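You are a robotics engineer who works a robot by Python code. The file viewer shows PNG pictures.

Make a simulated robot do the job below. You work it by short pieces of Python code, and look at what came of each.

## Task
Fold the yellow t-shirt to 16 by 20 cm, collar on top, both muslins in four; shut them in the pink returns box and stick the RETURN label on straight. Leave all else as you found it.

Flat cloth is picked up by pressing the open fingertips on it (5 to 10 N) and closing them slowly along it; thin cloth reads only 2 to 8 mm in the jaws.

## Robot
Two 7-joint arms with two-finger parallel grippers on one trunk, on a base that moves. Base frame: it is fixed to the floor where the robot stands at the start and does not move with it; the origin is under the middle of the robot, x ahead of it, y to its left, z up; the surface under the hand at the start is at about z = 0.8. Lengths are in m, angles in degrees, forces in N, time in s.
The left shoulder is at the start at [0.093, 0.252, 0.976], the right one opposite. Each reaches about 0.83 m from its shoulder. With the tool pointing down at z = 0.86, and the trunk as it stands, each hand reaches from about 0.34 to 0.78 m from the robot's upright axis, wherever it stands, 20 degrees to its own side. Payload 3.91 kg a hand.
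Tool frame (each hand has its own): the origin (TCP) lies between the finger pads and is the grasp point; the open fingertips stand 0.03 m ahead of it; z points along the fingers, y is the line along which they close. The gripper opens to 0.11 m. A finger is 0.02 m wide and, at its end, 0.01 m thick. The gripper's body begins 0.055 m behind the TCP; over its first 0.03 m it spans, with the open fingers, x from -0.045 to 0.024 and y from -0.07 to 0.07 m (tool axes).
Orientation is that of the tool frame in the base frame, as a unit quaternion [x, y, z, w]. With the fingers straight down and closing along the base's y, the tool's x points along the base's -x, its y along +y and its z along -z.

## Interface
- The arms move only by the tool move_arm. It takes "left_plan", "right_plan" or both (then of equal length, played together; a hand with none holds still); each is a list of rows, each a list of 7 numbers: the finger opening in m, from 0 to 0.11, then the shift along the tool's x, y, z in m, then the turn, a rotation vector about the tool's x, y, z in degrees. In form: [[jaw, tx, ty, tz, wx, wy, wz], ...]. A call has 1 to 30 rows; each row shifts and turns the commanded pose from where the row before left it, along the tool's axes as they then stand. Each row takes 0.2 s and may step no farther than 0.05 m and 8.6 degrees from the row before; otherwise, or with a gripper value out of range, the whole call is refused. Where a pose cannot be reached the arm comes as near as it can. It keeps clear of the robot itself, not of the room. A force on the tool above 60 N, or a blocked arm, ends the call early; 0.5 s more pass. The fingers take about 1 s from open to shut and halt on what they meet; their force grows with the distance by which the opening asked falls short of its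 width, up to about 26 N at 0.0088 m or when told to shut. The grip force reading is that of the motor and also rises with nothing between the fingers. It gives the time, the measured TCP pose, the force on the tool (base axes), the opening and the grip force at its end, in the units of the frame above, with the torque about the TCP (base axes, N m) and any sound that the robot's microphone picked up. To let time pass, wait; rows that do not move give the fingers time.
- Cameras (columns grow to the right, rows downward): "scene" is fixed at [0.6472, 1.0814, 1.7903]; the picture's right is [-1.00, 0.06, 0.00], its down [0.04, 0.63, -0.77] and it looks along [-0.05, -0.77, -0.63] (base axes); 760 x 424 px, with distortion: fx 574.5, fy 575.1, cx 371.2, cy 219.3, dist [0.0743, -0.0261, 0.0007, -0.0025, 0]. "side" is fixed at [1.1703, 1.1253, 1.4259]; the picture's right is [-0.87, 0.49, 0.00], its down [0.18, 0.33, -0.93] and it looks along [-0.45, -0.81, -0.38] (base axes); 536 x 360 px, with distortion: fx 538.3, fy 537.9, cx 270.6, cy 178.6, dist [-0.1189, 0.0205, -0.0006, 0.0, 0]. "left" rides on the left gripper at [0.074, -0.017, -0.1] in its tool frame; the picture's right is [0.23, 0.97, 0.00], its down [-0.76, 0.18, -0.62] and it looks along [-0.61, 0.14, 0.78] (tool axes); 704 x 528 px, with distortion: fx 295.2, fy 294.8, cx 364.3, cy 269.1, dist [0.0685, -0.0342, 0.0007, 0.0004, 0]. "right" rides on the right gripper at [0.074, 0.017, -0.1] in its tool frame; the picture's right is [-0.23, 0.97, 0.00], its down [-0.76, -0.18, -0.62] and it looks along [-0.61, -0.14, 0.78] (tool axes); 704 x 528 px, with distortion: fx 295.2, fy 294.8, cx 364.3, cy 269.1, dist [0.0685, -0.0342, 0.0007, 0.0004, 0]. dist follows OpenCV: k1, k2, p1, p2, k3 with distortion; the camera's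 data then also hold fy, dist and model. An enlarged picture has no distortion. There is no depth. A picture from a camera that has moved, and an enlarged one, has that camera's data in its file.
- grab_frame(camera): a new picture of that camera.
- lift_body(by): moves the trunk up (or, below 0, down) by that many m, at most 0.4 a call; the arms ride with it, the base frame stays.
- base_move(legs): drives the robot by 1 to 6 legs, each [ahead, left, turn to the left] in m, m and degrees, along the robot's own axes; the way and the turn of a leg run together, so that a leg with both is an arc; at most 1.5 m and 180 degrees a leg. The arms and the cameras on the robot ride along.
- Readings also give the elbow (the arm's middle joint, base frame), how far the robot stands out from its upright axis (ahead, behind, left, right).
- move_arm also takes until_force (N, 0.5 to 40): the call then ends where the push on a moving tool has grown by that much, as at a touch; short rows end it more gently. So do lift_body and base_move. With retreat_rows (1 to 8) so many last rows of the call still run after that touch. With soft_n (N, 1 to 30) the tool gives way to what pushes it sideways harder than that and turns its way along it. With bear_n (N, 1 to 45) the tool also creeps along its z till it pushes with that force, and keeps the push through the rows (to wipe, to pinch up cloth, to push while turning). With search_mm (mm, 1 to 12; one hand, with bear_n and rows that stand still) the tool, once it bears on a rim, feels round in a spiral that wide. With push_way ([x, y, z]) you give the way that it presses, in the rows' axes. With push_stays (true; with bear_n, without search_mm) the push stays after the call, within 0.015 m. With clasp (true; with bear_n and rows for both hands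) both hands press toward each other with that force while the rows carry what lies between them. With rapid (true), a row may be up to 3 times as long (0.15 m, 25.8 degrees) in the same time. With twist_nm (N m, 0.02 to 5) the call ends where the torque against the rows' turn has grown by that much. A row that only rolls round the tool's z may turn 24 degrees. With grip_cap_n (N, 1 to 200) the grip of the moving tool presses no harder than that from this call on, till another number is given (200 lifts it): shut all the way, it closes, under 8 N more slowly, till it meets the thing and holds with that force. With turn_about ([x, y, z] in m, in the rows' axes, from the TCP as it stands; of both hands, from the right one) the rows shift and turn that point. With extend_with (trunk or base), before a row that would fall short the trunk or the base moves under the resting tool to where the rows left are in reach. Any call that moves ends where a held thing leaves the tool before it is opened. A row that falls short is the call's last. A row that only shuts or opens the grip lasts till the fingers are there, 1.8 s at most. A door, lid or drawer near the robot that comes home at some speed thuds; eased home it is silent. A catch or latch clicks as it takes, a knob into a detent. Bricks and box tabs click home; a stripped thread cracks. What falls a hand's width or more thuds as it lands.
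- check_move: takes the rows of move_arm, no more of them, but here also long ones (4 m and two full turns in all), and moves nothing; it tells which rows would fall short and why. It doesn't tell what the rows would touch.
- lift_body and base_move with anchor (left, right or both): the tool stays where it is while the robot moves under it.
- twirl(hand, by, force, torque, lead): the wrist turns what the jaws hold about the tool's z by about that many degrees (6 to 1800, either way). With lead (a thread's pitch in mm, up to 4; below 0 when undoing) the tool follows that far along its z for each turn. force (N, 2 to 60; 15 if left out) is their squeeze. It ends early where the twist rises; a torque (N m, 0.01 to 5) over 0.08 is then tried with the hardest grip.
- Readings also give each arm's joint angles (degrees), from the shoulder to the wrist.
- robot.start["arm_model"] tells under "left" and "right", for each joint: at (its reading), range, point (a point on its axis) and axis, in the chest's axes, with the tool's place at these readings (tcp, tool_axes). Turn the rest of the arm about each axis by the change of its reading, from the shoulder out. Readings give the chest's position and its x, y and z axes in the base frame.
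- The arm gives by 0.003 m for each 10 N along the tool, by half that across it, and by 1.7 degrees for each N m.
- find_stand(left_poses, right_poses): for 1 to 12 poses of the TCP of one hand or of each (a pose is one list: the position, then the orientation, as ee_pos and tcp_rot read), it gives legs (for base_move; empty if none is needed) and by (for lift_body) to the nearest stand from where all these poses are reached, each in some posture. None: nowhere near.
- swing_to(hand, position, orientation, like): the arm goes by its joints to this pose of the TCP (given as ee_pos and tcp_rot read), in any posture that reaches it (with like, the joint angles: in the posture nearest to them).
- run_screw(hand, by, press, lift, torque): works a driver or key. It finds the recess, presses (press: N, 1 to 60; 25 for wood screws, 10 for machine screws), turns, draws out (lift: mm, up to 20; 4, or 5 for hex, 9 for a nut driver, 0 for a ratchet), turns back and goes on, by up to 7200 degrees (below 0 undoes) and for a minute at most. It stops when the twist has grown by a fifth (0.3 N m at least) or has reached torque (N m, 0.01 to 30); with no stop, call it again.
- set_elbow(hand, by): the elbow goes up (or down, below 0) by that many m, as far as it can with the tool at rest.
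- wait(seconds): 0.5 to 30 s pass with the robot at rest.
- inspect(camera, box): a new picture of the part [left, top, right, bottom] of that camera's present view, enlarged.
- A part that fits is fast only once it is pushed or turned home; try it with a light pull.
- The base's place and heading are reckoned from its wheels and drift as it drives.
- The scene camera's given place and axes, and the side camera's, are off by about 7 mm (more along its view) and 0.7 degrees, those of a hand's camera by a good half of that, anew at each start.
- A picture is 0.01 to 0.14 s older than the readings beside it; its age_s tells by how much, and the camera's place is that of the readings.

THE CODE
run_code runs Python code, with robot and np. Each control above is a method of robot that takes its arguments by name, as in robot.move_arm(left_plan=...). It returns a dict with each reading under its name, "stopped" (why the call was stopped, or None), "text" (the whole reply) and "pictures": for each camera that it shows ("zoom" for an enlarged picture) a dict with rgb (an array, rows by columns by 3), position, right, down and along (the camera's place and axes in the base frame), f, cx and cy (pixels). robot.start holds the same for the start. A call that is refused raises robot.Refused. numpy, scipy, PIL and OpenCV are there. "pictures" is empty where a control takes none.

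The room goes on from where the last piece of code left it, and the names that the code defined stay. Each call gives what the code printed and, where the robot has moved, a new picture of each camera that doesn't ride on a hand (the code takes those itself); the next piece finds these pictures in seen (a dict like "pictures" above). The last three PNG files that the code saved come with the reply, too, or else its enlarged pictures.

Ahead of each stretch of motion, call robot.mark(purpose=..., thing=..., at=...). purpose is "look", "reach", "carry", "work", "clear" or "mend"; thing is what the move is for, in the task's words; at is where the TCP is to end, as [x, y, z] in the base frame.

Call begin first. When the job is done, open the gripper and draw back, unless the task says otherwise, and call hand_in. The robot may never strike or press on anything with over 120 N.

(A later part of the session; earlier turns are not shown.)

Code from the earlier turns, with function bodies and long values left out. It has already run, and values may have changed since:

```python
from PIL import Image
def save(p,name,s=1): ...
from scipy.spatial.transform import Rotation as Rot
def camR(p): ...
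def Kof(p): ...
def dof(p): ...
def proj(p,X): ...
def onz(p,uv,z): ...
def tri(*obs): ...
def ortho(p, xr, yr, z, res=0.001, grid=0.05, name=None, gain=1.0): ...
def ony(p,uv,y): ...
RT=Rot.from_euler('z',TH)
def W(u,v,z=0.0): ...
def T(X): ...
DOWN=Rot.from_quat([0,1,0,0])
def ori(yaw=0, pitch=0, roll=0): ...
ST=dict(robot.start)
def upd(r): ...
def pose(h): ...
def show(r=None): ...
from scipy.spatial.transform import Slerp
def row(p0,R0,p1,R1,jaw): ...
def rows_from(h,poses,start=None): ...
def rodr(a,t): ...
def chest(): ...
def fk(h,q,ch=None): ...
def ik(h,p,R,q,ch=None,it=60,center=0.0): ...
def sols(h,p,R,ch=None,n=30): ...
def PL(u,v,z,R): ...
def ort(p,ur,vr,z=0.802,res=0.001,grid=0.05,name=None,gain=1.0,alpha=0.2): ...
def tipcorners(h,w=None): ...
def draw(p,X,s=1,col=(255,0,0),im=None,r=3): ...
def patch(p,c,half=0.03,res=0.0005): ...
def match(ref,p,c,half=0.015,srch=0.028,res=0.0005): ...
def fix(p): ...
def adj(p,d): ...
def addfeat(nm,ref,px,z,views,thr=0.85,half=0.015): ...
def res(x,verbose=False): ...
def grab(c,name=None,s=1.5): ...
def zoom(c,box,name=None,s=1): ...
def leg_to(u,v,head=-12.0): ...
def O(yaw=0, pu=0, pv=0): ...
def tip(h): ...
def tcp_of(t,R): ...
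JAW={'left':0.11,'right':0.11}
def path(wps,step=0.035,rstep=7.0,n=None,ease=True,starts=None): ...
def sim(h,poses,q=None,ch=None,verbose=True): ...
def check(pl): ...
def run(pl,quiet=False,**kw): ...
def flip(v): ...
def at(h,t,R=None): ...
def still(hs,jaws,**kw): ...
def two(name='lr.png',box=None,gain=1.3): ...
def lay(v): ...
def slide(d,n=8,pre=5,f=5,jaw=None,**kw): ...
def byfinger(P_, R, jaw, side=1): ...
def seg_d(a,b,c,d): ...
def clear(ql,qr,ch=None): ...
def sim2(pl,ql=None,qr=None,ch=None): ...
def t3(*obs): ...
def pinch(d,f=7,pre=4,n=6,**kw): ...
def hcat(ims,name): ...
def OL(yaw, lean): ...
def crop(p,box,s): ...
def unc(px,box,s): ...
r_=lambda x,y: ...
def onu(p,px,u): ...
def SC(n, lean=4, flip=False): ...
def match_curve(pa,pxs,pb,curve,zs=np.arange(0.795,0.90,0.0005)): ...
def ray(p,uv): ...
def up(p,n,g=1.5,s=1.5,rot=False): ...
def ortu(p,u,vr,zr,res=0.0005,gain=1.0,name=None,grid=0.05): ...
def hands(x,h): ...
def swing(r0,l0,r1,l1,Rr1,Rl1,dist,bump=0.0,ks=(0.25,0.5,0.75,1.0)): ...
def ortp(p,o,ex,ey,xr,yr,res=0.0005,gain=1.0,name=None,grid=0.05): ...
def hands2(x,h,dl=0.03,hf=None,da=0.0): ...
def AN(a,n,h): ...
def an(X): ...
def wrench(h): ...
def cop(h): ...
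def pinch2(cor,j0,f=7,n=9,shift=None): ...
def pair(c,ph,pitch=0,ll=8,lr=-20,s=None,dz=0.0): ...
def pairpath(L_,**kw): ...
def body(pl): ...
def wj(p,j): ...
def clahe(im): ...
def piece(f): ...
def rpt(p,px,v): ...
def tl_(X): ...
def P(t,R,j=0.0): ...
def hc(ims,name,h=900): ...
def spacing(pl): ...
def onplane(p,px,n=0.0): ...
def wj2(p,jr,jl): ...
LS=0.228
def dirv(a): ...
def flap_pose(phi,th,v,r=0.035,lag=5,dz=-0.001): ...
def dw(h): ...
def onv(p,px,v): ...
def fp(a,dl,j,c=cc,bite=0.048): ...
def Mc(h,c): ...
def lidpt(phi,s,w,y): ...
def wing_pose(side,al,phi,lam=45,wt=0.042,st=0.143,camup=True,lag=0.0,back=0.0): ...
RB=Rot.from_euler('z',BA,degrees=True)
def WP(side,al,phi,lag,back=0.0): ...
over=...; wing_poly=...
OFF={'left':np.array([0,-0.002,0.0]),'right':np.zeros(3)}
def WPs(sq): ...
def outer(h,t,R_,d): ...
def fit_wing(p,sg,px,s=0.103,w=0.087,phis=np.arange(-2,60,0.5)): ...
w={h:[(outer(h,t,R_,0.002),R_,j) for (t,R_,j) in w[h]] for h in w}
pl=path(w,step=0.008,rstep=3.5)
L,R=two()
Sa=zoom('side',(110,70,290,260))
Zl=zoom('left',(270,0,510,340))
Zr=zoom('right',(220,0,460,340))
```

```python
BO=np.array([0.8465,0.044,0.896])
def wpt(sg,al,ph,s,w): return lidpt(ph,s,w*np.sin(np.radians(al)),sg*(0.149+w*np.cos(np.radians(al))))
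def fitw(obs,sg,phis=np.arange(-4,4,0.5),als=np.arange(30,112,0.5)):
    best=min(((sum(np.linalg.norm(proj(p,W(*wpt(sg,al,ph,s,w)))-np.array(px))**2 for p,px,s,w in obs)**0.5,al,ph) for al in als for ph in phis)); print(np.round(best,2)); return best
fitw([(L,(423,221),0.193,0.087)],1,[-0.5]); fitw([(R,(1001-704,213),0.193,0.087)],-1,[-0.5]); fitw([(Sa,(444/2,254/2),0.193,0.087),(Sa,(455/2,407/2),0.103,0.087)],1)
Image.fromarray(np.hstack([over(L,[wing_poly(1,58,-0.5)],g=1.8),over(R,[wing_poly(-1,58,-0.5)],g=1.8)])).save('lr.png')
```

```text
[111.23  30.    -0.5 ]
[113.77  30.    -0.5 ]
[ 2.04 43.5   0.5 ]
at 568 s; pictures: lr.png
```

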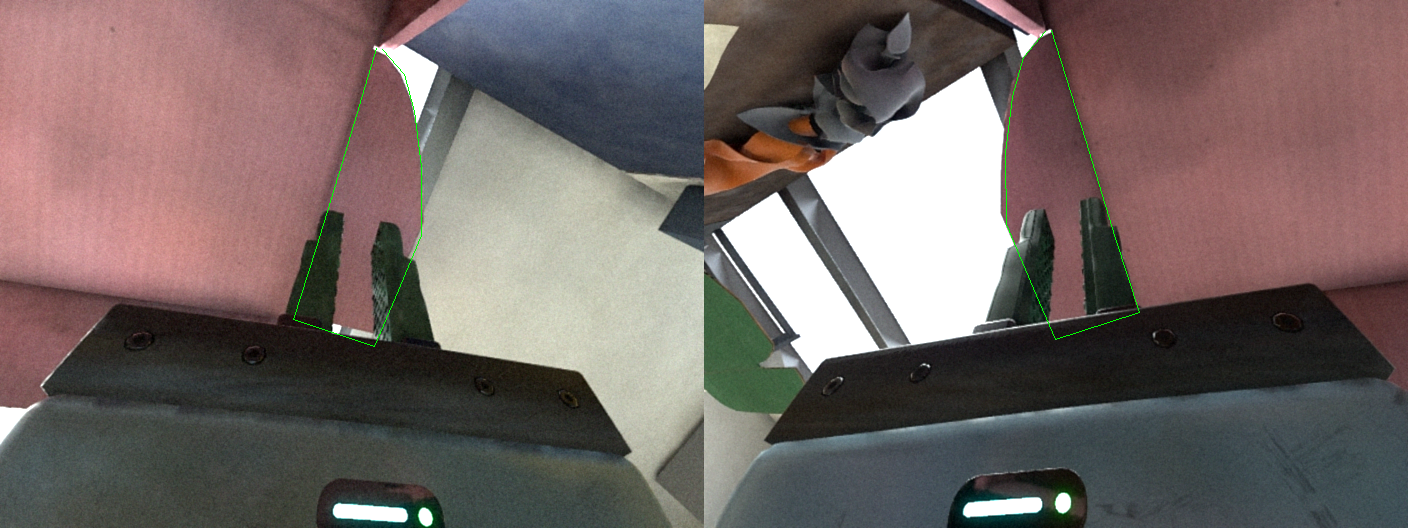

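```python
a1=fitw([(L,(423,221),0.103,0.087)],1,[0]); a2=fitw([(R,(1001-704,213),0.103,0.087)],-1,[0])
w=WPs([(46,0,15,0.085,0.04),(46,0,15,0.04,0.04),(46,0,15,0,0.036)])
for h,sg in(('left',1),('right',-1)):
    sl=Slerp([0,1],Rot.concatenate([pose(h)[1],w[h][0][1]])); t=w[h][0][0]
    w[h]=[(np.array([t[0]-0.036,t[1]-sg*0.025,1.055]),sl(0.55),0.035)]+w[h]
print([x[0].round(3) for x in w['left']],[x[0].round(3) for x in w['right']])
pl=path(w,step=0.018,rstep=7); sim2(pl); r=check(pl)
if 'every row' in r['text']:
    robot.mark(purpose='mend',thing='pink box lid, wings (take them again)',at=at('left',*w['left'][-1][:2])); r=run(pl)
    L,R=two(); Image.fromarray(np.hstack([over(L,[wing_poly(1,46,0)],g=1.5),over(R,[wing_poly(-1,46,0)],g=1.5)])).save('lr.png')
```

```text
[13.7 58.5  0. ]
[11.3 56.   0. ]
[array([0.735, 0.23 , 1.055]), array([0.771, 0.255, 1.099]), array([0.798, 0.239, 1.067]), array([0.823, 0.225, 1.039])] [array([ 0.727, -0.141,  1.055]), array([ 0.763, -0.166,  1.099]), array([ 0.791, -0.151,  1.067]), array([ 0.816, -0.138,  1.039])]
left maxerr 0.0000 at 5 min margin 22 at 3 qmin [107.  33. -95.  88.  11. -91.  18.] qmax [115.  52. -70. 122.  77. -61. 102.] elbow zmin 1.12
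right maxerr 0.0000 at 1 min margin 20 at 3 qmin [ 99.  35. -84.  90.   7. -93.  19.] qmax [112.  54. -69. 124.  76. -62.  94.] elbow zmin 1.08
clear min 0.107 at 0 of 14
every row is in reach
>> ["left joints allow a turn about the tool's z of: [190.0, -150.0]", "right joints allow a turn about the tool's z of: [210.0, -190.0]"]
t 570.9 stopped None base [0.1375, 0.0303, -12.2]
  left tcp(uvz) [0.8046 0.2344 1.061 ] tip [0.8229 0.2238 1.0397] zax [ 0.61 -0.35 -0.71] yax [0.5  0.86 0.  ] F [ 0.6 -0.3  0.9] jaw 0.0369 0.0 q [126, 41, -98, 88, 82, -46, 23]
  right tcp(uvz) [ 0.7979 -0.1485  1.0602] tip [ 0.8166 -0.1385  1.039 ] zax [ 0.62  0.33 -0.71] yax [-0.47  0.88 -0.  ] F [-0.3  0.3  0.6] jaw 0.0369 0.1 q [114, 44, -81, 90, 74, -56, 21]
at 571 s; pictures: scene, side, lr.png
```

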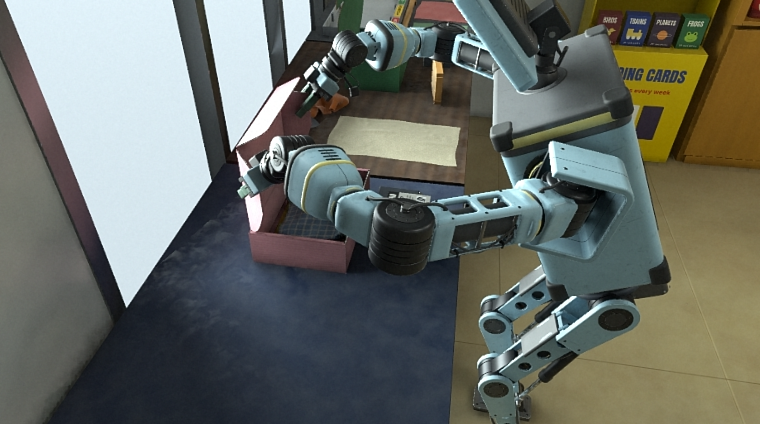

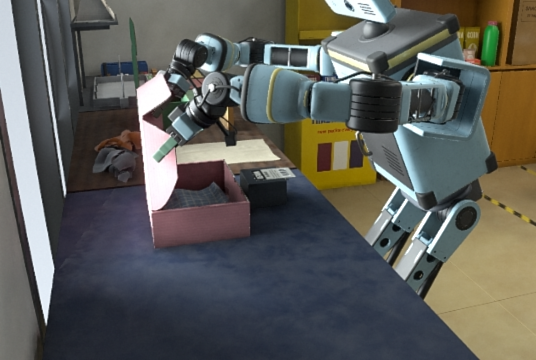

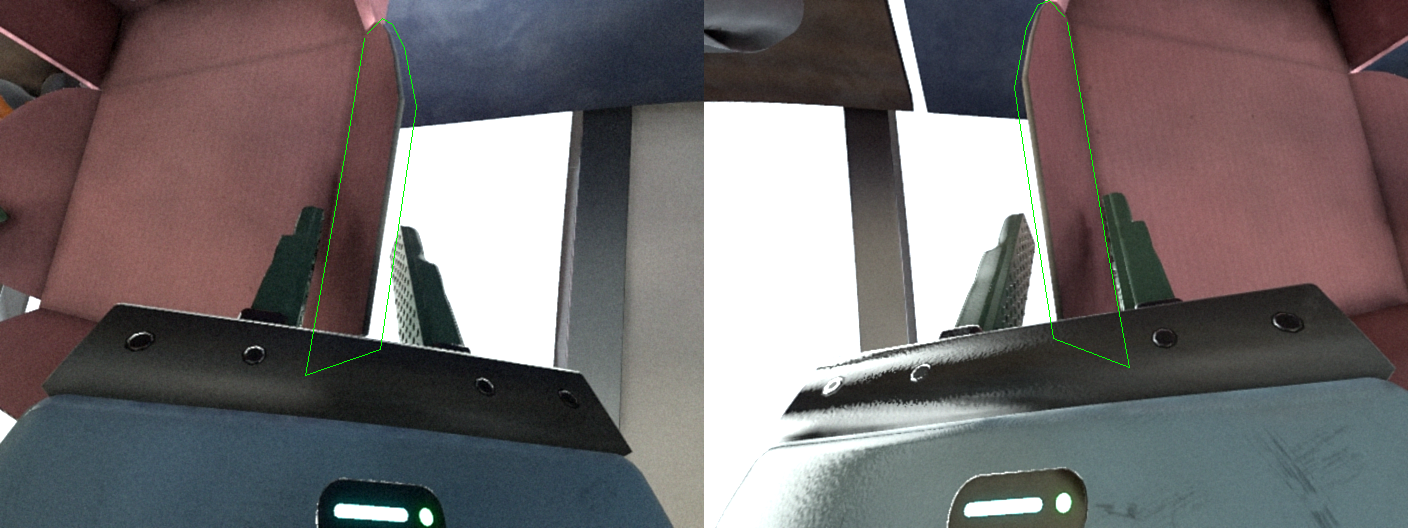

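```python
w=WPs([(58,0.5,10,0,0.022),(78,1.5,6,0,0.016),(98,3,0,0,0.015)])
pl=path(w,step=0.006,rstep=4.5); sim2(pl)
robot.mark(purpose='work',thing='pink box lid (fold the wings in)',at=at('left',*w['left'][-1][:2])); r=run(pl)
if not r['stopped']:
    Z0={h:wrench(h) for h in('left','right')}
    r=upd(robot.move_arm(left_plan=[[0,0,0,0,0,0,0]]*3,right_plan=[[0,0,0,0,0,0,0]]*3,grip_cap_n=10)); JAW['left']=JAW['right']=0.0; show(); dw('left'); dw('right')
L,R=two(); Image.fromarray(np.hstack([over(L,[wing_poly(1,98,3)],g=1.5),over(R,[wing_poly(-1,98,3)],g=1.5)])).save('lr.png')
```

```text
left maxerr 0.0000 at 2 min margin 31 at 10 qmin [112.  28. -93.  89.  43. -84.  25.] qmax [122.  41. -80.  97.  77. -50.  75.] elbow zmin 1.14
right maxerr 0.0000 at 3 min margin 30 at 10 qmin [109.  31. -80.  91.  42. -85.  23.] qmax [112.  44. -76.  99.  71. -57.  74.] elbow zmin 1.13
clear min 0.106 at 10 of 11
>> ["left joints allow a turn about the tool's z of: [270.0, -160.0]", "right joints allow a turn about the tool's z of: [160.0, -270.0]"]
t 573.6 stopped None base [0.1375, 0.0304, -12.2]
  left tcp(uvz) [0.7774 0.184  1.0566] tip [0.7997 0.1865 1.0367] zax [ 0.74  0.08 -0.66] yax [-0.12  0.99 -0.01] F [1.6 1.5 1.5] jaw 0.0164 0.4 q [128, 28, -102, 96, 52, -73, 85]
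  right tcp(uvz) [ 0.7729 -0.0946  1.0562] tip [ 0.795  -0.098   1.0362] zax [ 0.74 -0.11 -0.67] yax [0.16 0.99 0.01] F [-0.8 -1.1  0.9] jaw 0.0161 0.7 q [116, 31, -86, 98, 44, -82, 77]
t 575.1 stopped None base [0.1375, 0.0303, -12.2]
  left tcp(uvz) [0.7777 0.1838 1.0566] tip [0.7999 0.1862 1.0366] zax [ 0.74  0.08 -0.67] yax [-0.12  0.99 -0.01] F [ 1.3 -1.5  1.3] jaw 0.0029 11.0 q [128, 28, -102, 96, 52, -73, 84]
  right tcp(uvz) [ 0.773  -0.0941  1.0567] tip [ 0.7951 -0.0975  1.0367] zax [ 0.74 -0.11 -0.67] yax [0.16 0.99 0.01] F [0.1 0.9 0.5] jaw 0.0029 10.3 q [115, 31, -85, 98, 44, -82, 77]
left dF [-0.3  -2.93 -0.2 ] dM [ 0.043 -0.011 -0.17 ]
right dF [ 0.9   2.03 -0.4 ] dM [ 0.041 -0.001  0.18 ]
at 575 s; pictures: scene, side, lr.png
```

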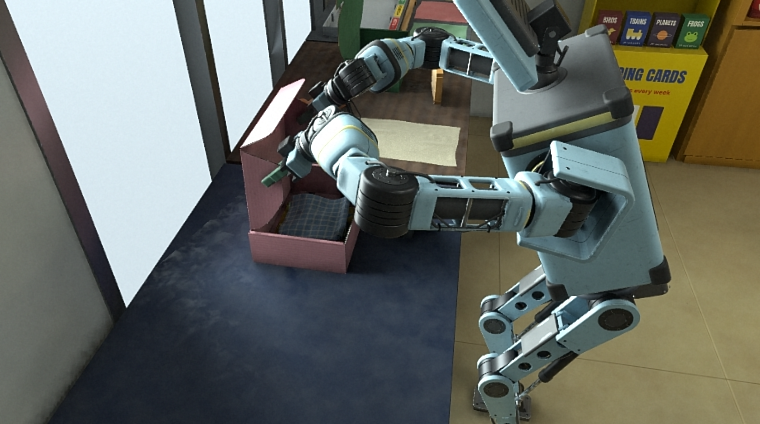

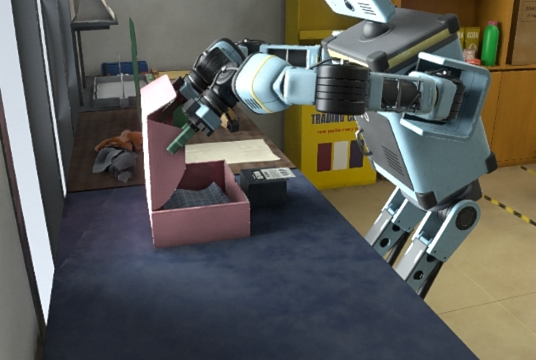

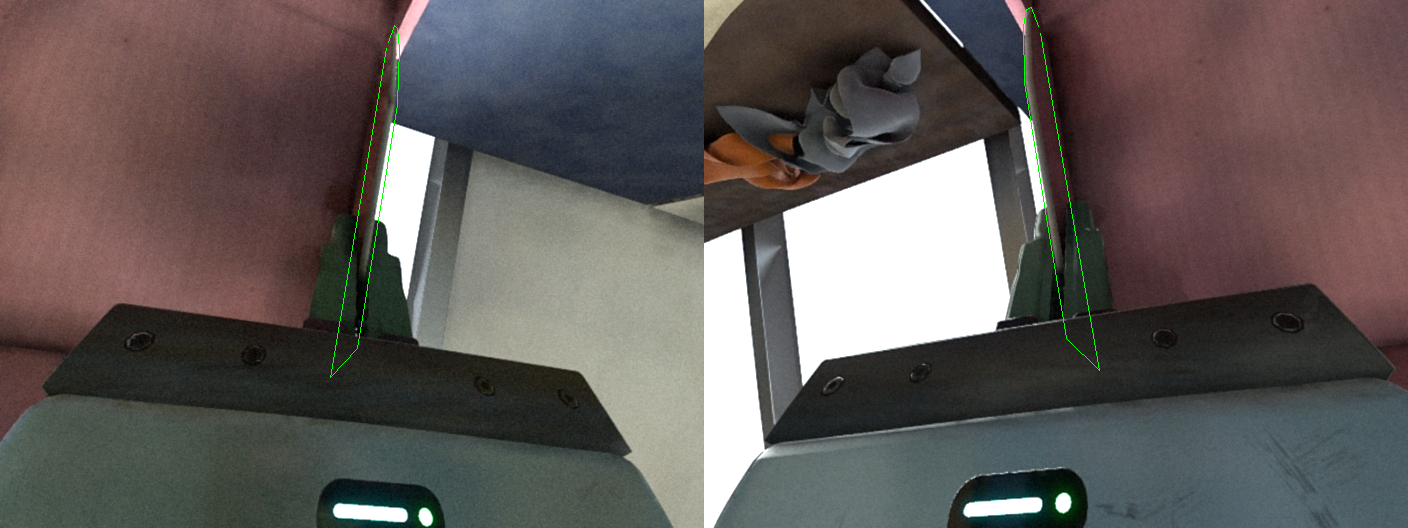

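```python
Z0={h:wrench(h) for h in('left','right')}
w=WPs([(98,p,0,0,0.0) for p in(10,17,24,31)])
pl=path(w,step=0.008,rstep=3); print(len(pl['left'])); sim2(pl)
robot.mark(purpose='work',thing='pink box lid (lower it by the wings)',at=at('left',*w['left'][-1][:2])); r=run(pl); dw('left'); dw('right')
L,R=two(); Image.fromarray(np.hstack([over(L,[wing_poly(1,98,29)],g=2),over(R,[wing_poly(-1,98,29)],g=2)])).save('lr.png')
Sa=zoom('side',(110,70,290,260)); up(Sa,'b.png',1.1,2.0);
```

```text
11
left maxerr 0.0000 at 0 min margin 26 at 10 qmin [ 91.  29. -97.  98.  -6. -88.  84.] qmax [124.  34. -82. 118.  48. -76.  91.] elbow zmin 1.04
right maxerr 0.0000 at 9 min margin 24 at 10 qmin [ 89.  31. -86. 100.  -6. -89.  79.] qmax [115.  36. -80. 120.  42. -83.  90.] elbow zmin 1.03
clear min 0.106 at 8 of 11
>> ["left joints allow a turn about the tool's z of: [320.0, -150.0]", "right joints allow a turn about the tool's z of: [150.0, -320.0]"]
t 577.7 stopped None base [0.1375, 0.0303, -12.2]
  left tcp(uvz) [0.7109 0.184  1.0046] tip [0.7398 0.1864 0.9971] zax [ 0.97  0.08 -0.25] yax [-0.1   0.99 -0.07] F [ 2.  -1.7  1.6] jaw 0.0029 10.6 q [118, 31, -113, 118, 7, -88, 114]
  right tcp(uvz) [ 0.7056 -0.0934  1.0055] tip [ 0.7345 -0.0967  0.998 ] zax [ 0.96 -0.11 -0.25] yax [0.13 0.99 0.07] F [0.9 1.2 3.3] jaw 0.0029 10.4 q [105, 37, -97, 120, 0, -89, 101]
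left dF [ 0.67 -0.27  0.3 ] dM [ 0.09  -0.134  0.07 ]
right dF [0.76 0.26 2.8 ] dM [0.005 0.267 0.06 ]
at 578 s; pictures: scene, side, lr.png, b.png
```

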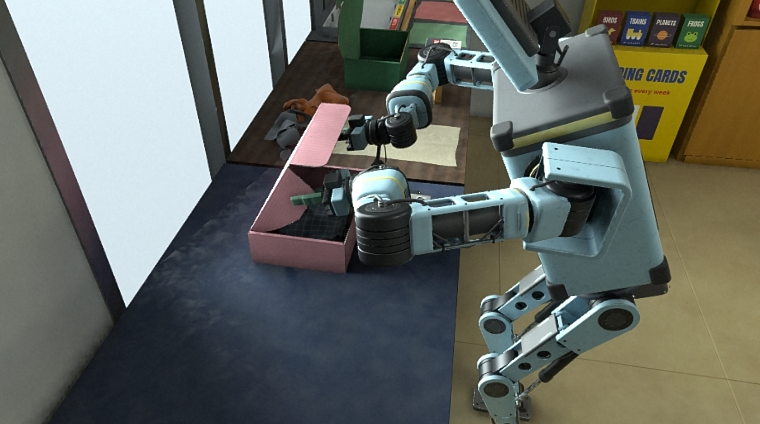

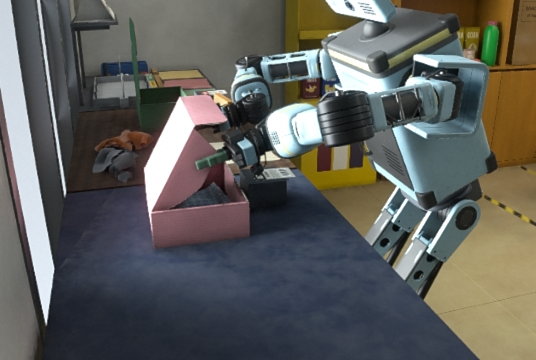

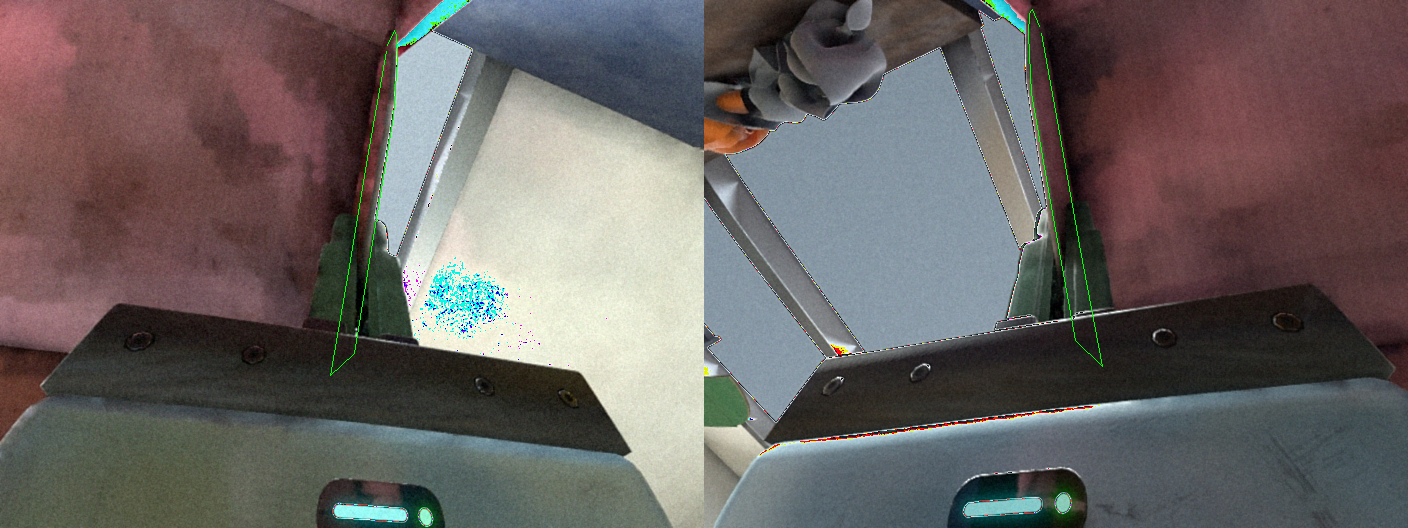

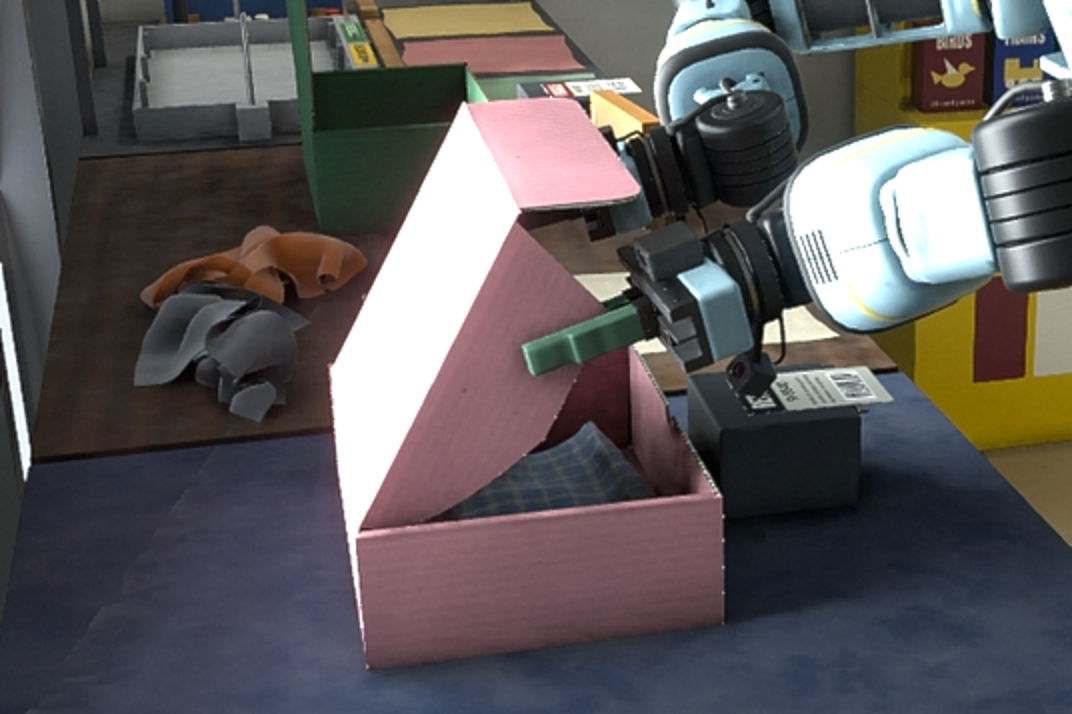

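```python
Zl=zoom('left',(350,0,470,90)); Zr=zoom('right',(270,0,390,90))
Image.fromarray(np.hstack([up(Zl,None,1.4,1.1),up(Zr,None,1.4,1.1)])).save('a.png')
for nm,px,v in[('hinge',(359,533),0.19),('crease',(520,210),0.19),('flap end',(641,194),0.186),('front rim',(721,494),0.198)]: print(nm,onv(Sa,np.array(px)/2,v))
for p in(31,42,46,50,54):
    for h,cy in(('left',-0.017),('right',0.017)):
        t,R_=WP(h,98,p,0); tc=tcp_of(t+OFF[h],R_); print(p,h,'tip',t.round(3),'cam',T(tc+R_.apply([0.074,cy,-0.1])).round(3),'body low',T(tc+R_.apply([0.024,0,-0.055])).round(3),'wrist',T(tc+R_.apply([0,0,-0.19])).round(3))
```

```text
hinge [0.8458 0.19   0.8929]
crease [0.7342 0.19   1.0926]
flap end [0.6586 0.186  1.0953]
front rim [0.614  0.198  0.8924]
31 left tip [0.74  0.189 0.997] cam [0.598 0.153 0.959] body low [0.652 0.178 0.995] wrist [0.527 0.169 1.051]
31 right tip [ 0.735 -0.097  0.997] cam [ 0.595 -0.058  0.959] body low [ 0.647 -0.085  0.995] wrist [ 0.523 -0.072  1.051]
42 left tip [0.722 0.189 0.974] cam [0.591 0.153 0.91 ] body low [0.637 0.178 0.955] wrist [0.504 0.17  0.987]
42 right tip [ 0.717 -0.097  0.974] cam [ 0.587 -0.058  0.91 ] body low [ 0.632 -0.085  0.955] wrist [ 0.499 -0.071  0.987]
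46 left tip [0.717 0.189 0.965] cam [0.591 0.153 0.892] body low [0.633 0.178 0.94 ] wrist [0.498 0.17  0.963]
46 right tip [ 0.712 -0.097  0.965] cam [ 0.587 -0.058  0.892] body low [ 0.628 -0.085  0.94 ] wrist [ 0.494 -0.071  0.963]
50 left tip [0.713 0.19  0.956] cam [0.591 0.153 0.874] body low [0.63  0.178 0.925] wrist [0.494 0.17  0.938]
50 right tip [ 0.708 -0.097  0.956] cam [ 0.588 -0.058  0.874] body low [ 0.626 -0.085  0.925] wrist [ 0.49  -0.071  0.938]
54 left tip [0.709 0.19  0.946] cam [0.594 0.153 0.856] body low [0.629 0.178 0.91 ] wrist [0.492 0.17  0.913]
54 right tip [ 0.704 -0.097  0.946] cam [ 0.59  -0.058  0.856] body low [ 0.624 -0.085  0.91 ] wrist [ 0.488 -0.071  0.913]
at 578 s; pictures: a.png
```

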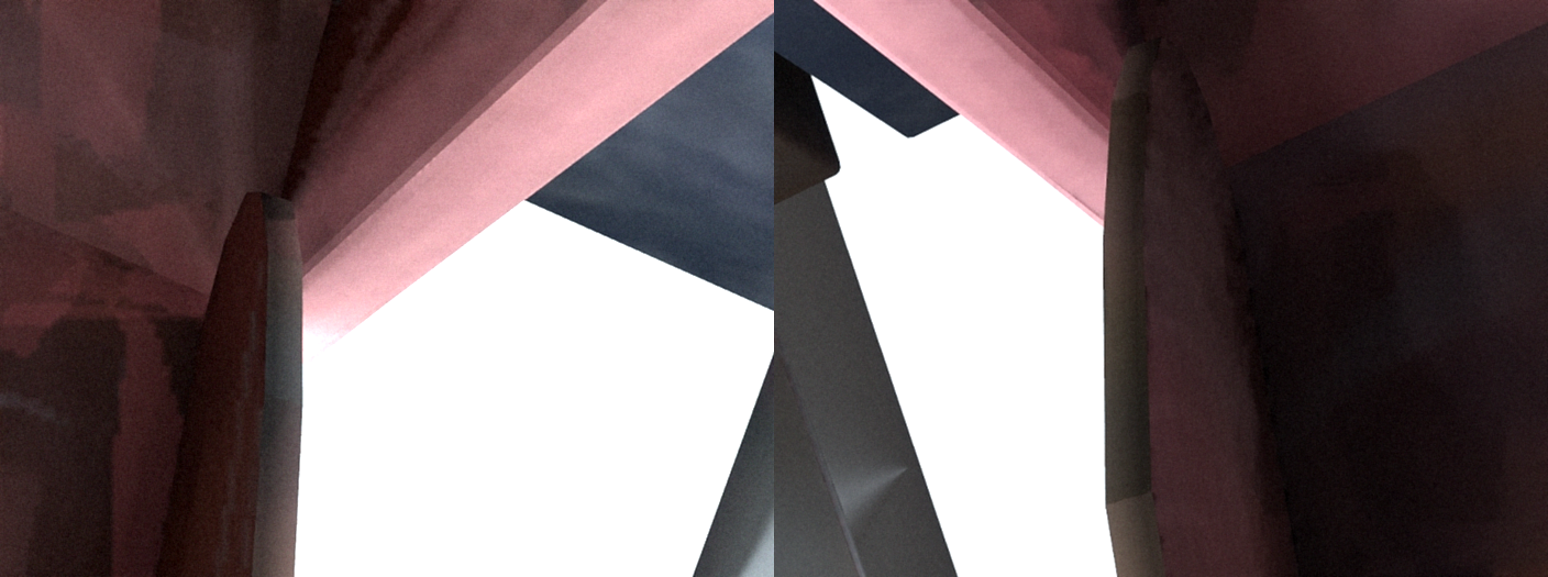

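```python
w=WPs([(97,36,0,0,0.0),(96,42,0,0,0.0)])
pl=path(w,step=0.008,rstep=3)
robot.mark(purpose='work',thing='pink box lid (lower it by the wings)',at=at('left',*w['left'][-1][:2])); r=run(pl); dw('left'); dw('right')
Sa=zoom('side',(110,70,290,260)); up(Sa,'b.png',1.1,2.0)
def top_pose(phi,s,y,lean,gap=0.0):
    # closed fingertips on the lid's outer face; the tip's near or far edge makes the touch
    R_=RT*RB*Rot.from_rotvec([0,-np.radians(lean),0])*DOWN; nrm=-RB.apply(dirv(phi+90)); x=T(R_.apply([1,0,0]))
    return lidpt(phi,s,-0.002-gap,y)+nrm*0+x*(-0.008*np.sign(-(x@nrm)))*(1 if abs(x@nrm)>0.05 else 0),R_
tr,Rr=top_pose(50,0.19,-0.05,0,0.012); print(tr,T(Rr.apply([0,0,1])),T(Rr.apply([1,0,0])))
r0=tip('right'); Rr0=pose('right')[1]; zr=T(Rr0.apply([0,0,1]))
wr=[(r0,Rr0,0.035),(r0-0.03*zr+[0,-0.008,0.006],Rr0,0.04),(r0-0.075*zr+[0,-0.03,0.018],O(5,78,0),0.04),((0.635,-0.175,1.04),O(3,55,4),0.03),((0.68,-0.14,1.115),O(0,25,4),0.01),(tr+[0.01,-0.03,0.06],O(0,5,0),0.0),(tr,Rr,0.0)]
wl=[x for x in WPs([(96,p,0,0,0.0) for p in(42,42,42,44,47,50,52)])['left']]
pl=path({'left':wl,'right':wr},step=0.022,rstep=7); print(len(pl['left'])); sim2(pl); r=check(pl)
```

```text
>> ["left joints allow a turn about the tool's z of: [320.0, -140.0]", "right joints allow a turn about the tool's z of: [140.0, -320.0]"]
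t 579.2 stopped None base [0.1375, 0.0303, -12.2]
  left tcp(uvz) [0.6922 0.1865 0.9761] tip [0.7221 0.1883 0.9744] zax [ 1.    0.06 -0.06] yax [-0.06  1.   -0.07] F [ 2.7 -2.6  1.7] jaw 0.0029 11.1 q [114, 29, -120, 118, -11, -95, 120]
  right tcp(uvz) [ 0.6876 -0.0952  0.9765] tip [ 0.7175 -0.0978  0.9748] zax [ 0.99 -0.09 -0.06] yax [0.09 0.99 0.07] F [-0.4  1.9  4.5] jaw 0.0029 10.9 q [100, 37, -104, 120, -19, -91, 108]
left dF [ 1.37 -1.14  0.4 ] dM [ 0.082 -0.003  0.04 ]
right dF [-0.5   0.92  4.  ] dM [0.017 0.208 0.15 ]
[ 0.71709754 -0.00374889  1.02885427] [ 0.  0. -1.] [-0.9998477   0.01745241  0.        ]
22
left maxerr 0.0000 at 4 min margin 23 at 0 qmin [  45.   24. -108.  113.  -57.  -92.   79.] qmax [103.  36. -50. 118. -18. -59. 110.] elbow zmin 0.87
right maxerr 0.0000 at 1 min margin 0 at 6 qmin [ 79.  11. -96.  64. -26. -97.  52.] qmax [132.  60. -61. 144. 100. -85. 102.] elbow zmin 1.01
clear min 0.114 at 0 of 22
every row is in reach
at 579 s; pictures: scene, side, b.png
```

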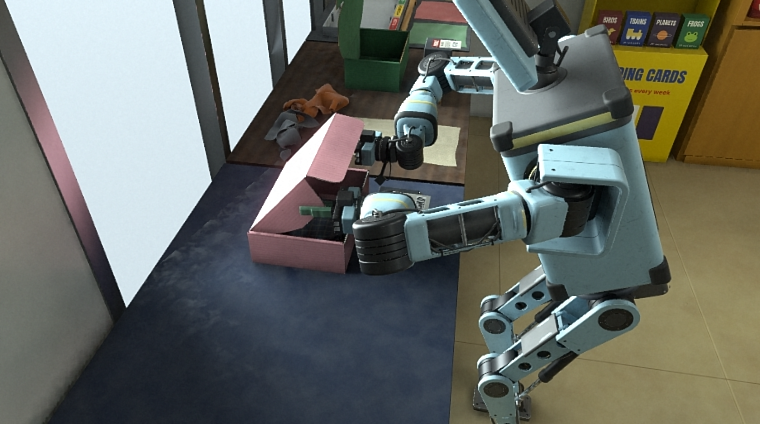

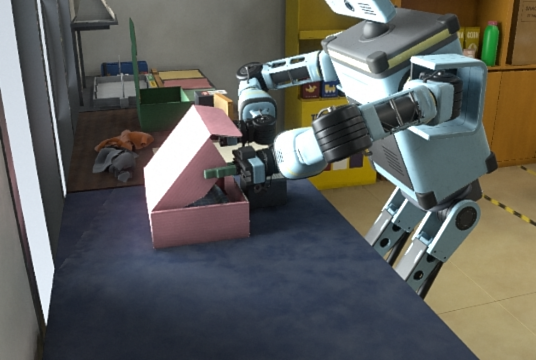

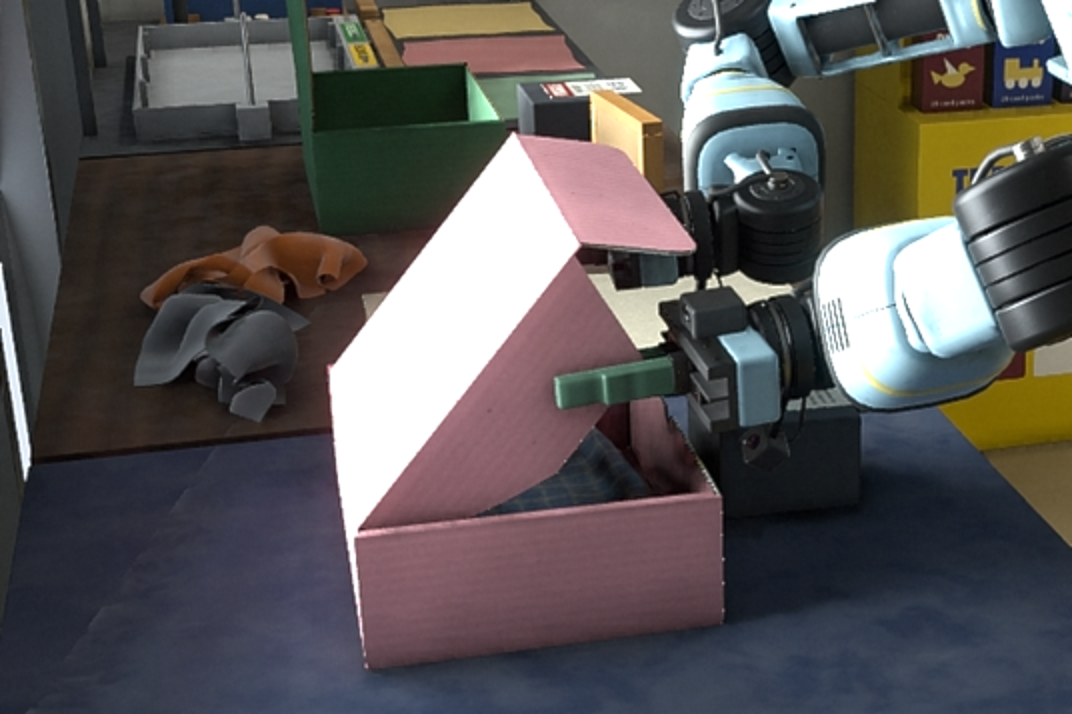

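```python
print(T(ST['left_elbow']),T(ST['right_elbow']))
for nm,px,v in[('hinge',(359,533),0.19),('crease',(580,245),0.19),('flap end',(696,246),0.186)]: print(nm,onv(Sa,np.array(px)/2,v))
tr,Rr=top_pose(45,0.19,-0.05,0,0.012)
wr=[(r0,Rr0,0.035),(r0-0.03*zr+[0,-0.008,0.006],Rr0,0.04),(r0-0.072*zr+[0,-0.03,0.016],O(5,78,0),0.04),((0.655,-0.195,1.03),O(3,52,5),0.03),((0.70,-0.16,1.115),O(0,22,5),0.012),(tr+[0.01,-0.03,0.055],O(0,5,0),0.004),(tr,Rr,0.004)]
wl=[x for x in WPs([(96,p,0,0,0.0) for p in(42,42,42,43,44.5,46,47)])['left']]
pl=path({'left':wl,'right':wr},step=0.022,rstep=7)
# let the right fingers open before that hand moves
pl={'left':[pl['left'][0]]*2+pl['left'],'right':[(pose('right')[0],Rr0,0.035)]*2+pl['right']}
sim2(pl); r=check(pl)
if 'every row' in r['text']:
    robot.mark(purpose='reach',thing='pink box lid, top',at=at('right',tr,Rr)); r=run(pl); dw('left'); print(T(ST['left_elbow']),T(ST['right_elbow']))
    Sa=zoom('side',(110,70,290,260)); up(Sa,'b.png',1.1,2.0); L,R=two()
```

```text
[0.48962131 0.4476809  1.1301    ] [ 0.45627012 -0.37227113  1.071     ]
hinge [0.8458 0.19   0.8929]
crease [0.6986 0.19   1.0674]
flap end [0.6245 0.186  1.0588]
left maxerr 0.0000 at 13 min margin 23 at 0 qmin [  46.   22. -108.  116.  -47.  -92.   70.] qmax [103.  36. -47. 118. -18. -61. 110.] elbow zmin 0.87
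right maxerr 0.0000 at 23 min margin 3 at 7 qmin [ 72.   9. -96.  59. -29. -98.  49.] qmax [132.  62. -55. 141. 100. -80. 102.] elbow zmin 0.98
clear min 0.114 at 0 of 25
every row is in reach
>> ["left joints allow a turn about the tool's z of: [320.0, -130.0]", "right joints allow a turn about the tool's z of: [120.0, -220.0]"]
t 584.5 stopped None base [0.1375, 0.0303, -12.2]
  left tcp(uvz) [0.6859 0.1874 0.9622] tip [0.7159 0.1892 0.9631] zax [1.   0.06 0.03] yax [-0.06  1.   -0.08] F [ 1.7 -0.8  2.4] jaw 0.0029 10.4 q [110, 29, -121, 116, -19, -98, 122]
  right tcp(uvz) [ 0.7306 -0.0055  1.0688] tip [ 0.7307 -0.0055  1.0388] zax [ 0.  0. -1.] yax [0.03 1.   0.  ] F [-0.4 -0.1  0.4] jaw 0.0057 0.1 q [128, 9, -93, 59, 101, -95, 51]
left dF [0.36 0.69 1.1 ] dM [0.137 0.029 0.26 ]
[0.48928769 0.44444073 1.109     ] [ 0.51070857 -0.21859453  1.2242    ]
at 585 s; pictures: scene, side, b.png, lr.png
```

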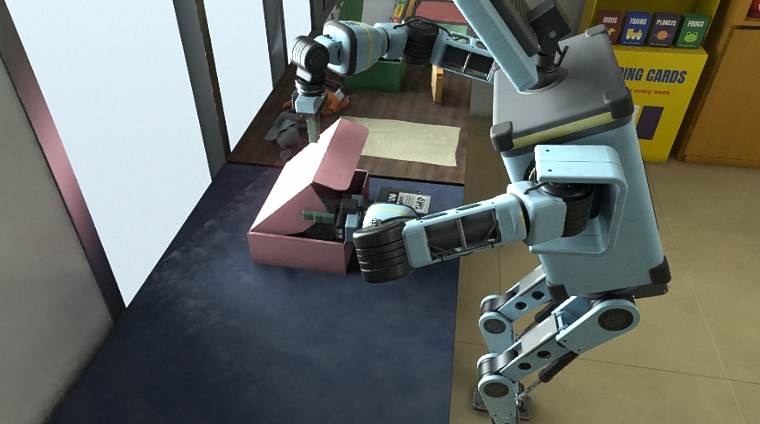

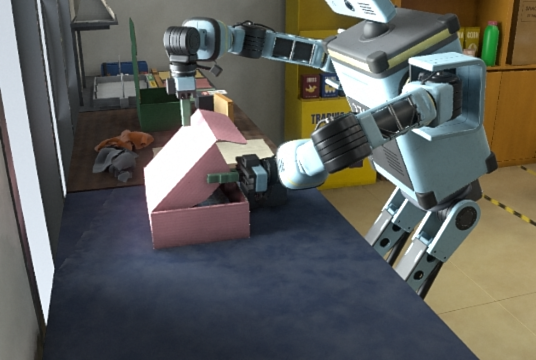

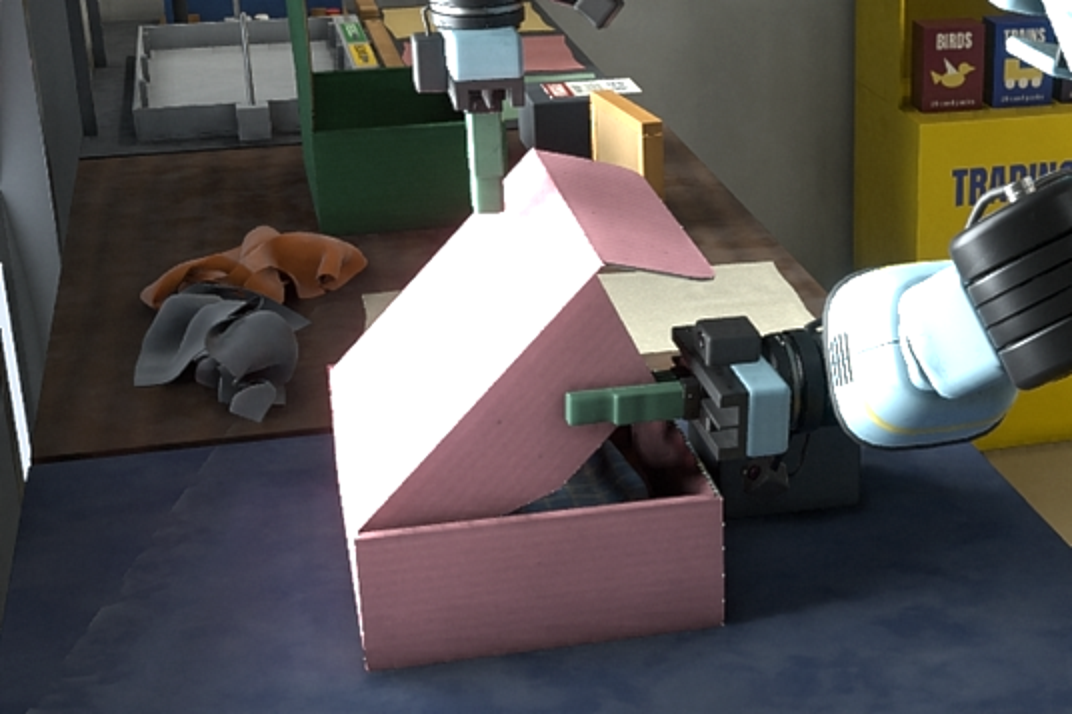

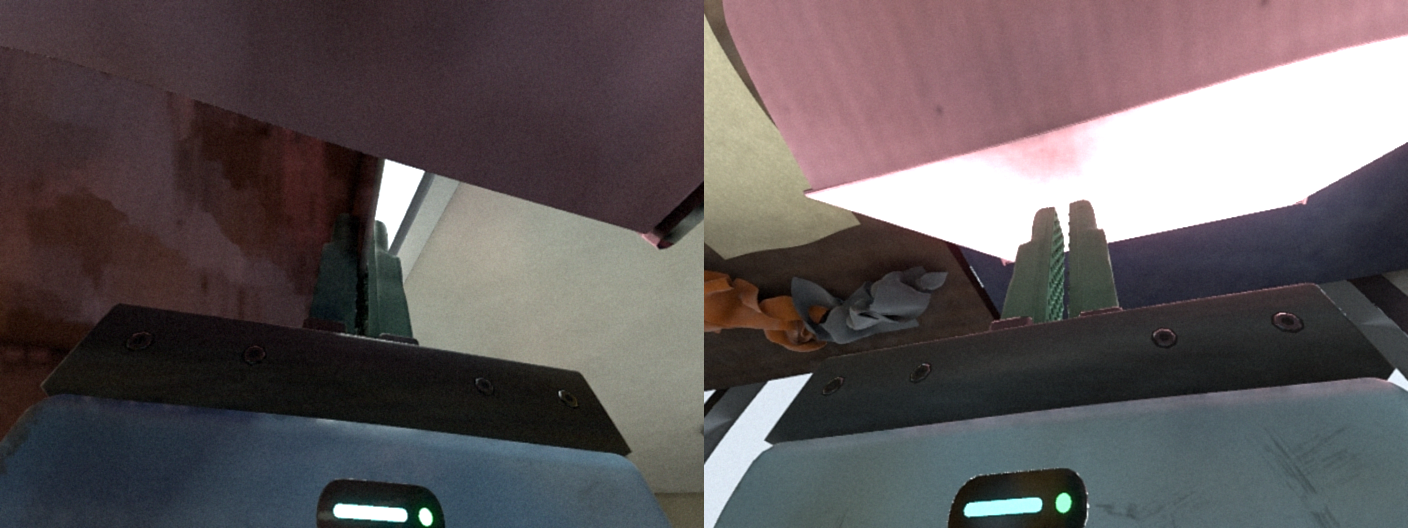

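```python
for nm,px,v in[('hinge',(359,533),0.19),('crease',(603,265),0.19),('flap end',(714,274),0.186)]: print(nm,onv(Sa,np.array(px)/2,v))
BO=np.array([0.8465,0.044,0.8945])
def push_pose(phi,th,r,y,lean=45,gap=0.0):
    a=phi+th; n=dirv(a-90); R_=RT*RB*Rot.from_rotvec([0,-np.radians(lean),0])*DOWN
    return BO+RB.apply(LS*dirv(phi)+r*dirv(a)+np.array([0,y,0])+n*(0.0015+gap+0.009*abs(np.sin(np.radians(a-90-lean))))),R_
print(T(push_pose(52,60,0.062,0.085)[1].apply([0,0,1])))
l0=tip('left'); Rl0=pose('left')[1]; zl_=T(Rl0.apply([0,0,1]))
TP=lambda p,g=0.0,s=0.19,y=-0.05:(*top_pose(p,s,y,0,g),0.004)
pl=path({'right':[TP(44.5)]},step=0.006)
robot.mark(purpose='work',thing='pink box lid (hold it down)',at=at('right',*TP(44.5)[:2])); r=run(pl,quiet=True)
wl=[(l0-0.03*zl_+[0,0.008,0.003],Rl0,0.04),(l0-0.075*zl_+[0,0.018,0.01],O(3,84,0),0.04),((0.597,0.215,1.0),O(0,68,0),0.025),((0.595,0.175,1.06),O(-1,52,0),0.008),(*push_pose(52,60,0.06,0.085,gap=0.012),0.004)]
wr=[TP(45),TP(45),TP(45.5),TP(48),TP(52)]
pl=path({'left':wl,'right':wr},step=0.018,rstep=6)
pl={'left':[(pose('left')[0],Rl0,0.036)]*2+pl['left'],'right':[pl['right'][0]]*2+pl['right']}
sim2(pl); r=check(pl)
if 'every row' in r['text']:
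    robot.mark(purpose='reach',thing='pink box lid, tuck flap',at=at('left',*wl[-1][:2])); r=run(pl); print(T(ST['left_elbow']),T(ST['right_elbow']))
    Sa=zoom('side',(110,70,290,260)); up(Sa,'b.png',1.1,2.0); L,R=two(gain=1.1)
```

```text
hinge [0.8458 0.19   0.8929]
crease [0.6848 0.19   1.0532]
flap end [0.6132 0.186  1.0393]
[ 0.70699909 -0.01234071 -0.70710678]
>> ["right joints allow a turn about the tool's z of: [120.0, -220.0]"]
left maxerr 0.0313 at 10 min margin 0 at 8 qmin [  59.   28. -108.  116.  -38. -115.   56.] qmax [123.  40. -49. 144.  53. -85. 111.] elbow zmin 0.93
right maxerr 0.0000 at 4 min margin 20 at 6 qmin [125.  10. -92.  63.  99. -95.  54.] qmax [127.  13. -92.  70. 100. -94.  57.] elbow zmin 1.21
clear min 0.078 at 17 of 18
left hand would fall short: row 9, 10, 11, 12, 13 (row 9: joint 4 at its end (1 is at the shoulder); short by 0.003 m and 1.0 degrees; another posture of the arm reaches the last pose; with extend_with the robot looks for a place from which the rows are in reach)
at 586 s; pictures: scene, side
```

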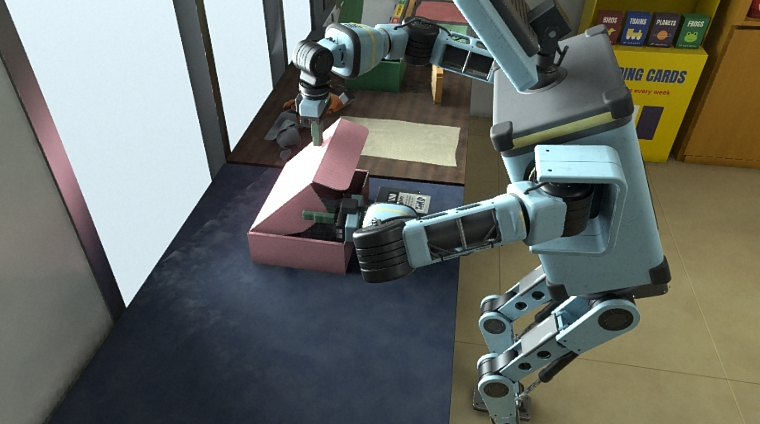

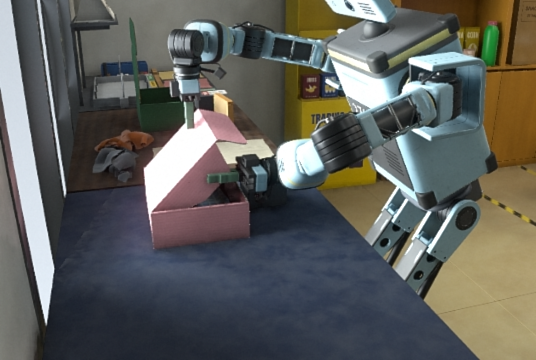

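```python
LN=36
wl=[(l0-0.03*zl_+[0,0.008,0.003],Rl0,0.04),(l0-0.072*zl_+[0,0.022,0.008],O(2,84,0),0.04),((0.642,0.262,0.99),O(0,66,0),0.025),((0.645,0.25,1.055),O(-1,42,0),0.008),((0.622,0.18,1.055),O(-1,LN,0),0.004),(*push_pose(52,60,0.06,0.085,LN,gap=0.012),0.004)]
wr=[TP(45),TP(45),TP(45),TP(47),TP(50),TP(52)]
pl=path({'left':wl,'right':wr},step=0.018,rstep=6)
pl={'left':[(pose('left')[0],Rl0,0.036)]*2+pl['left'],'right':[pl['right'][0]]*2+pl['right']}
sim2(pl); r=check(pl)
# clearance of the left gripper's body to the flap's plate
def flap_clear(pl,phis):
    out=[]
    for (p,R_,j),ph in zip(pl,phis):
        P_=np.array([T(p+R_.apply([x,y,z])) for x in(-0.045,-0.01,0.024) for y in np.linspace(-0.07,0.07,8) for z in(-0.055,-0.085)]+[T(p+R_.apply([x,y,z])) for x in(-0.01,0.01) for y in(-j/2-0.012,j/2+0.012) for z in(-0.04,-0.02,0,0.03)]+[T(p+R_.apply([-0.065,y,z])) for y in(-0.02,0.02) for z in(-0.07,-0.11)])
        F_=np.array([BO+RB.apply(LS*dirv(ph)+r_*dirv(ph+60)+[0,y,0]) for r_ in np.linspace(0,0.08,9) for y in np.linspace(0,0.147,16)])
        out.append(np.linalg.norm(P_[:,None]-F_[None],axis=2).min())
    return np.round(out,3)
phs=[np.degrees(np.arctan2(BO[0]-T(p)[0]+0.008,T(p)[2]-0.03-BO[2])) for p,_,_ in pl['right']]; fc=flap_clear(pl['left'],phs); print(np.round(phs),fc)
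if 'every row' in r['text'] and fc.min()>0.008:
    robot.mark(purpose='reach',thing='pink box lid, tuck flap',at=at('left',*wl[-1][:2])); r=run(pl); print(T(ST['left_elbow']),T(ST['right_elbow']))
    Sa=zoom('side',(110,70,290,260)); up(Sa,'b.png',1.1,2.0); L,R=two(gain=1.1)
```

```text
left maxerr 0.0000 at 1 min margin 3 at 10 qmin [  62.   29. -108.  116.  -38. -100.   66.] qmax [128.  49. -53. 141.  67. -84. 111.] elbow zmin 0.95
right maxerr 0.0000 at 10 min margin 20 at 9 qmin [125.  10. -92.  63.  99. -95.  54.] qmax [127.  13. -92.  70. 100. -94.  57.] elbow zmin 1.21
clear min 0.066 at 22 of 23
every row is in reach
[44. 44. 44. 45. 45. 45. 45. 45. 45. 45. 45. 45. 46. 46. 47. 47. 48. 49.
 50. 50. 51. 51. 52.] [0.012 0.012 0.013 0.021 0.027 0.04  0.048 0.043 0.039 0.039 0.041 0.044
 0.043 0.042 0.039 0.029 0.02  0.023 0.027 0.027 0.022 0.016 0.012]
>> ["left joints allow a turn about the tool's z of: [280.0, -90.0]", "right joints allow a turn about the tool's z of: [120.0, -230.0]"]
t 590.7 stopped None base [0.1375, 0.0303, -12.2]
  left tcp(uvz) [0.5882 0.1332 1.0503] tip [0.606  0.1329 1.0262] zax [ 0.59 -0.01 -0.8 ] yax [ 0.01  1.   -0.  ] F [ 0.4 -0.2  1.1] jaw 0.0031 0.2 q [136, 28, -101, 127, 68, -84, 101]
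  right tcp(uvz) [ 0.7053 -0.0036  1.0435] tip [ 0.7051 -0.0037  1.0135] zax [-0.01 -0.   -1.  ] yax [ 0.02  1.   -0.  ] F [0.6 0.3 2.7] jaw 0.0057 0.0 q [126, 13, -93, 69, 100, -93, 57]
[0.47700838 0.43968376 1.2571    ] [ 0.51021705 -0.24129274  1.2129    ]
at 591 s; pictures: scene, side, b.png, lr.png
```

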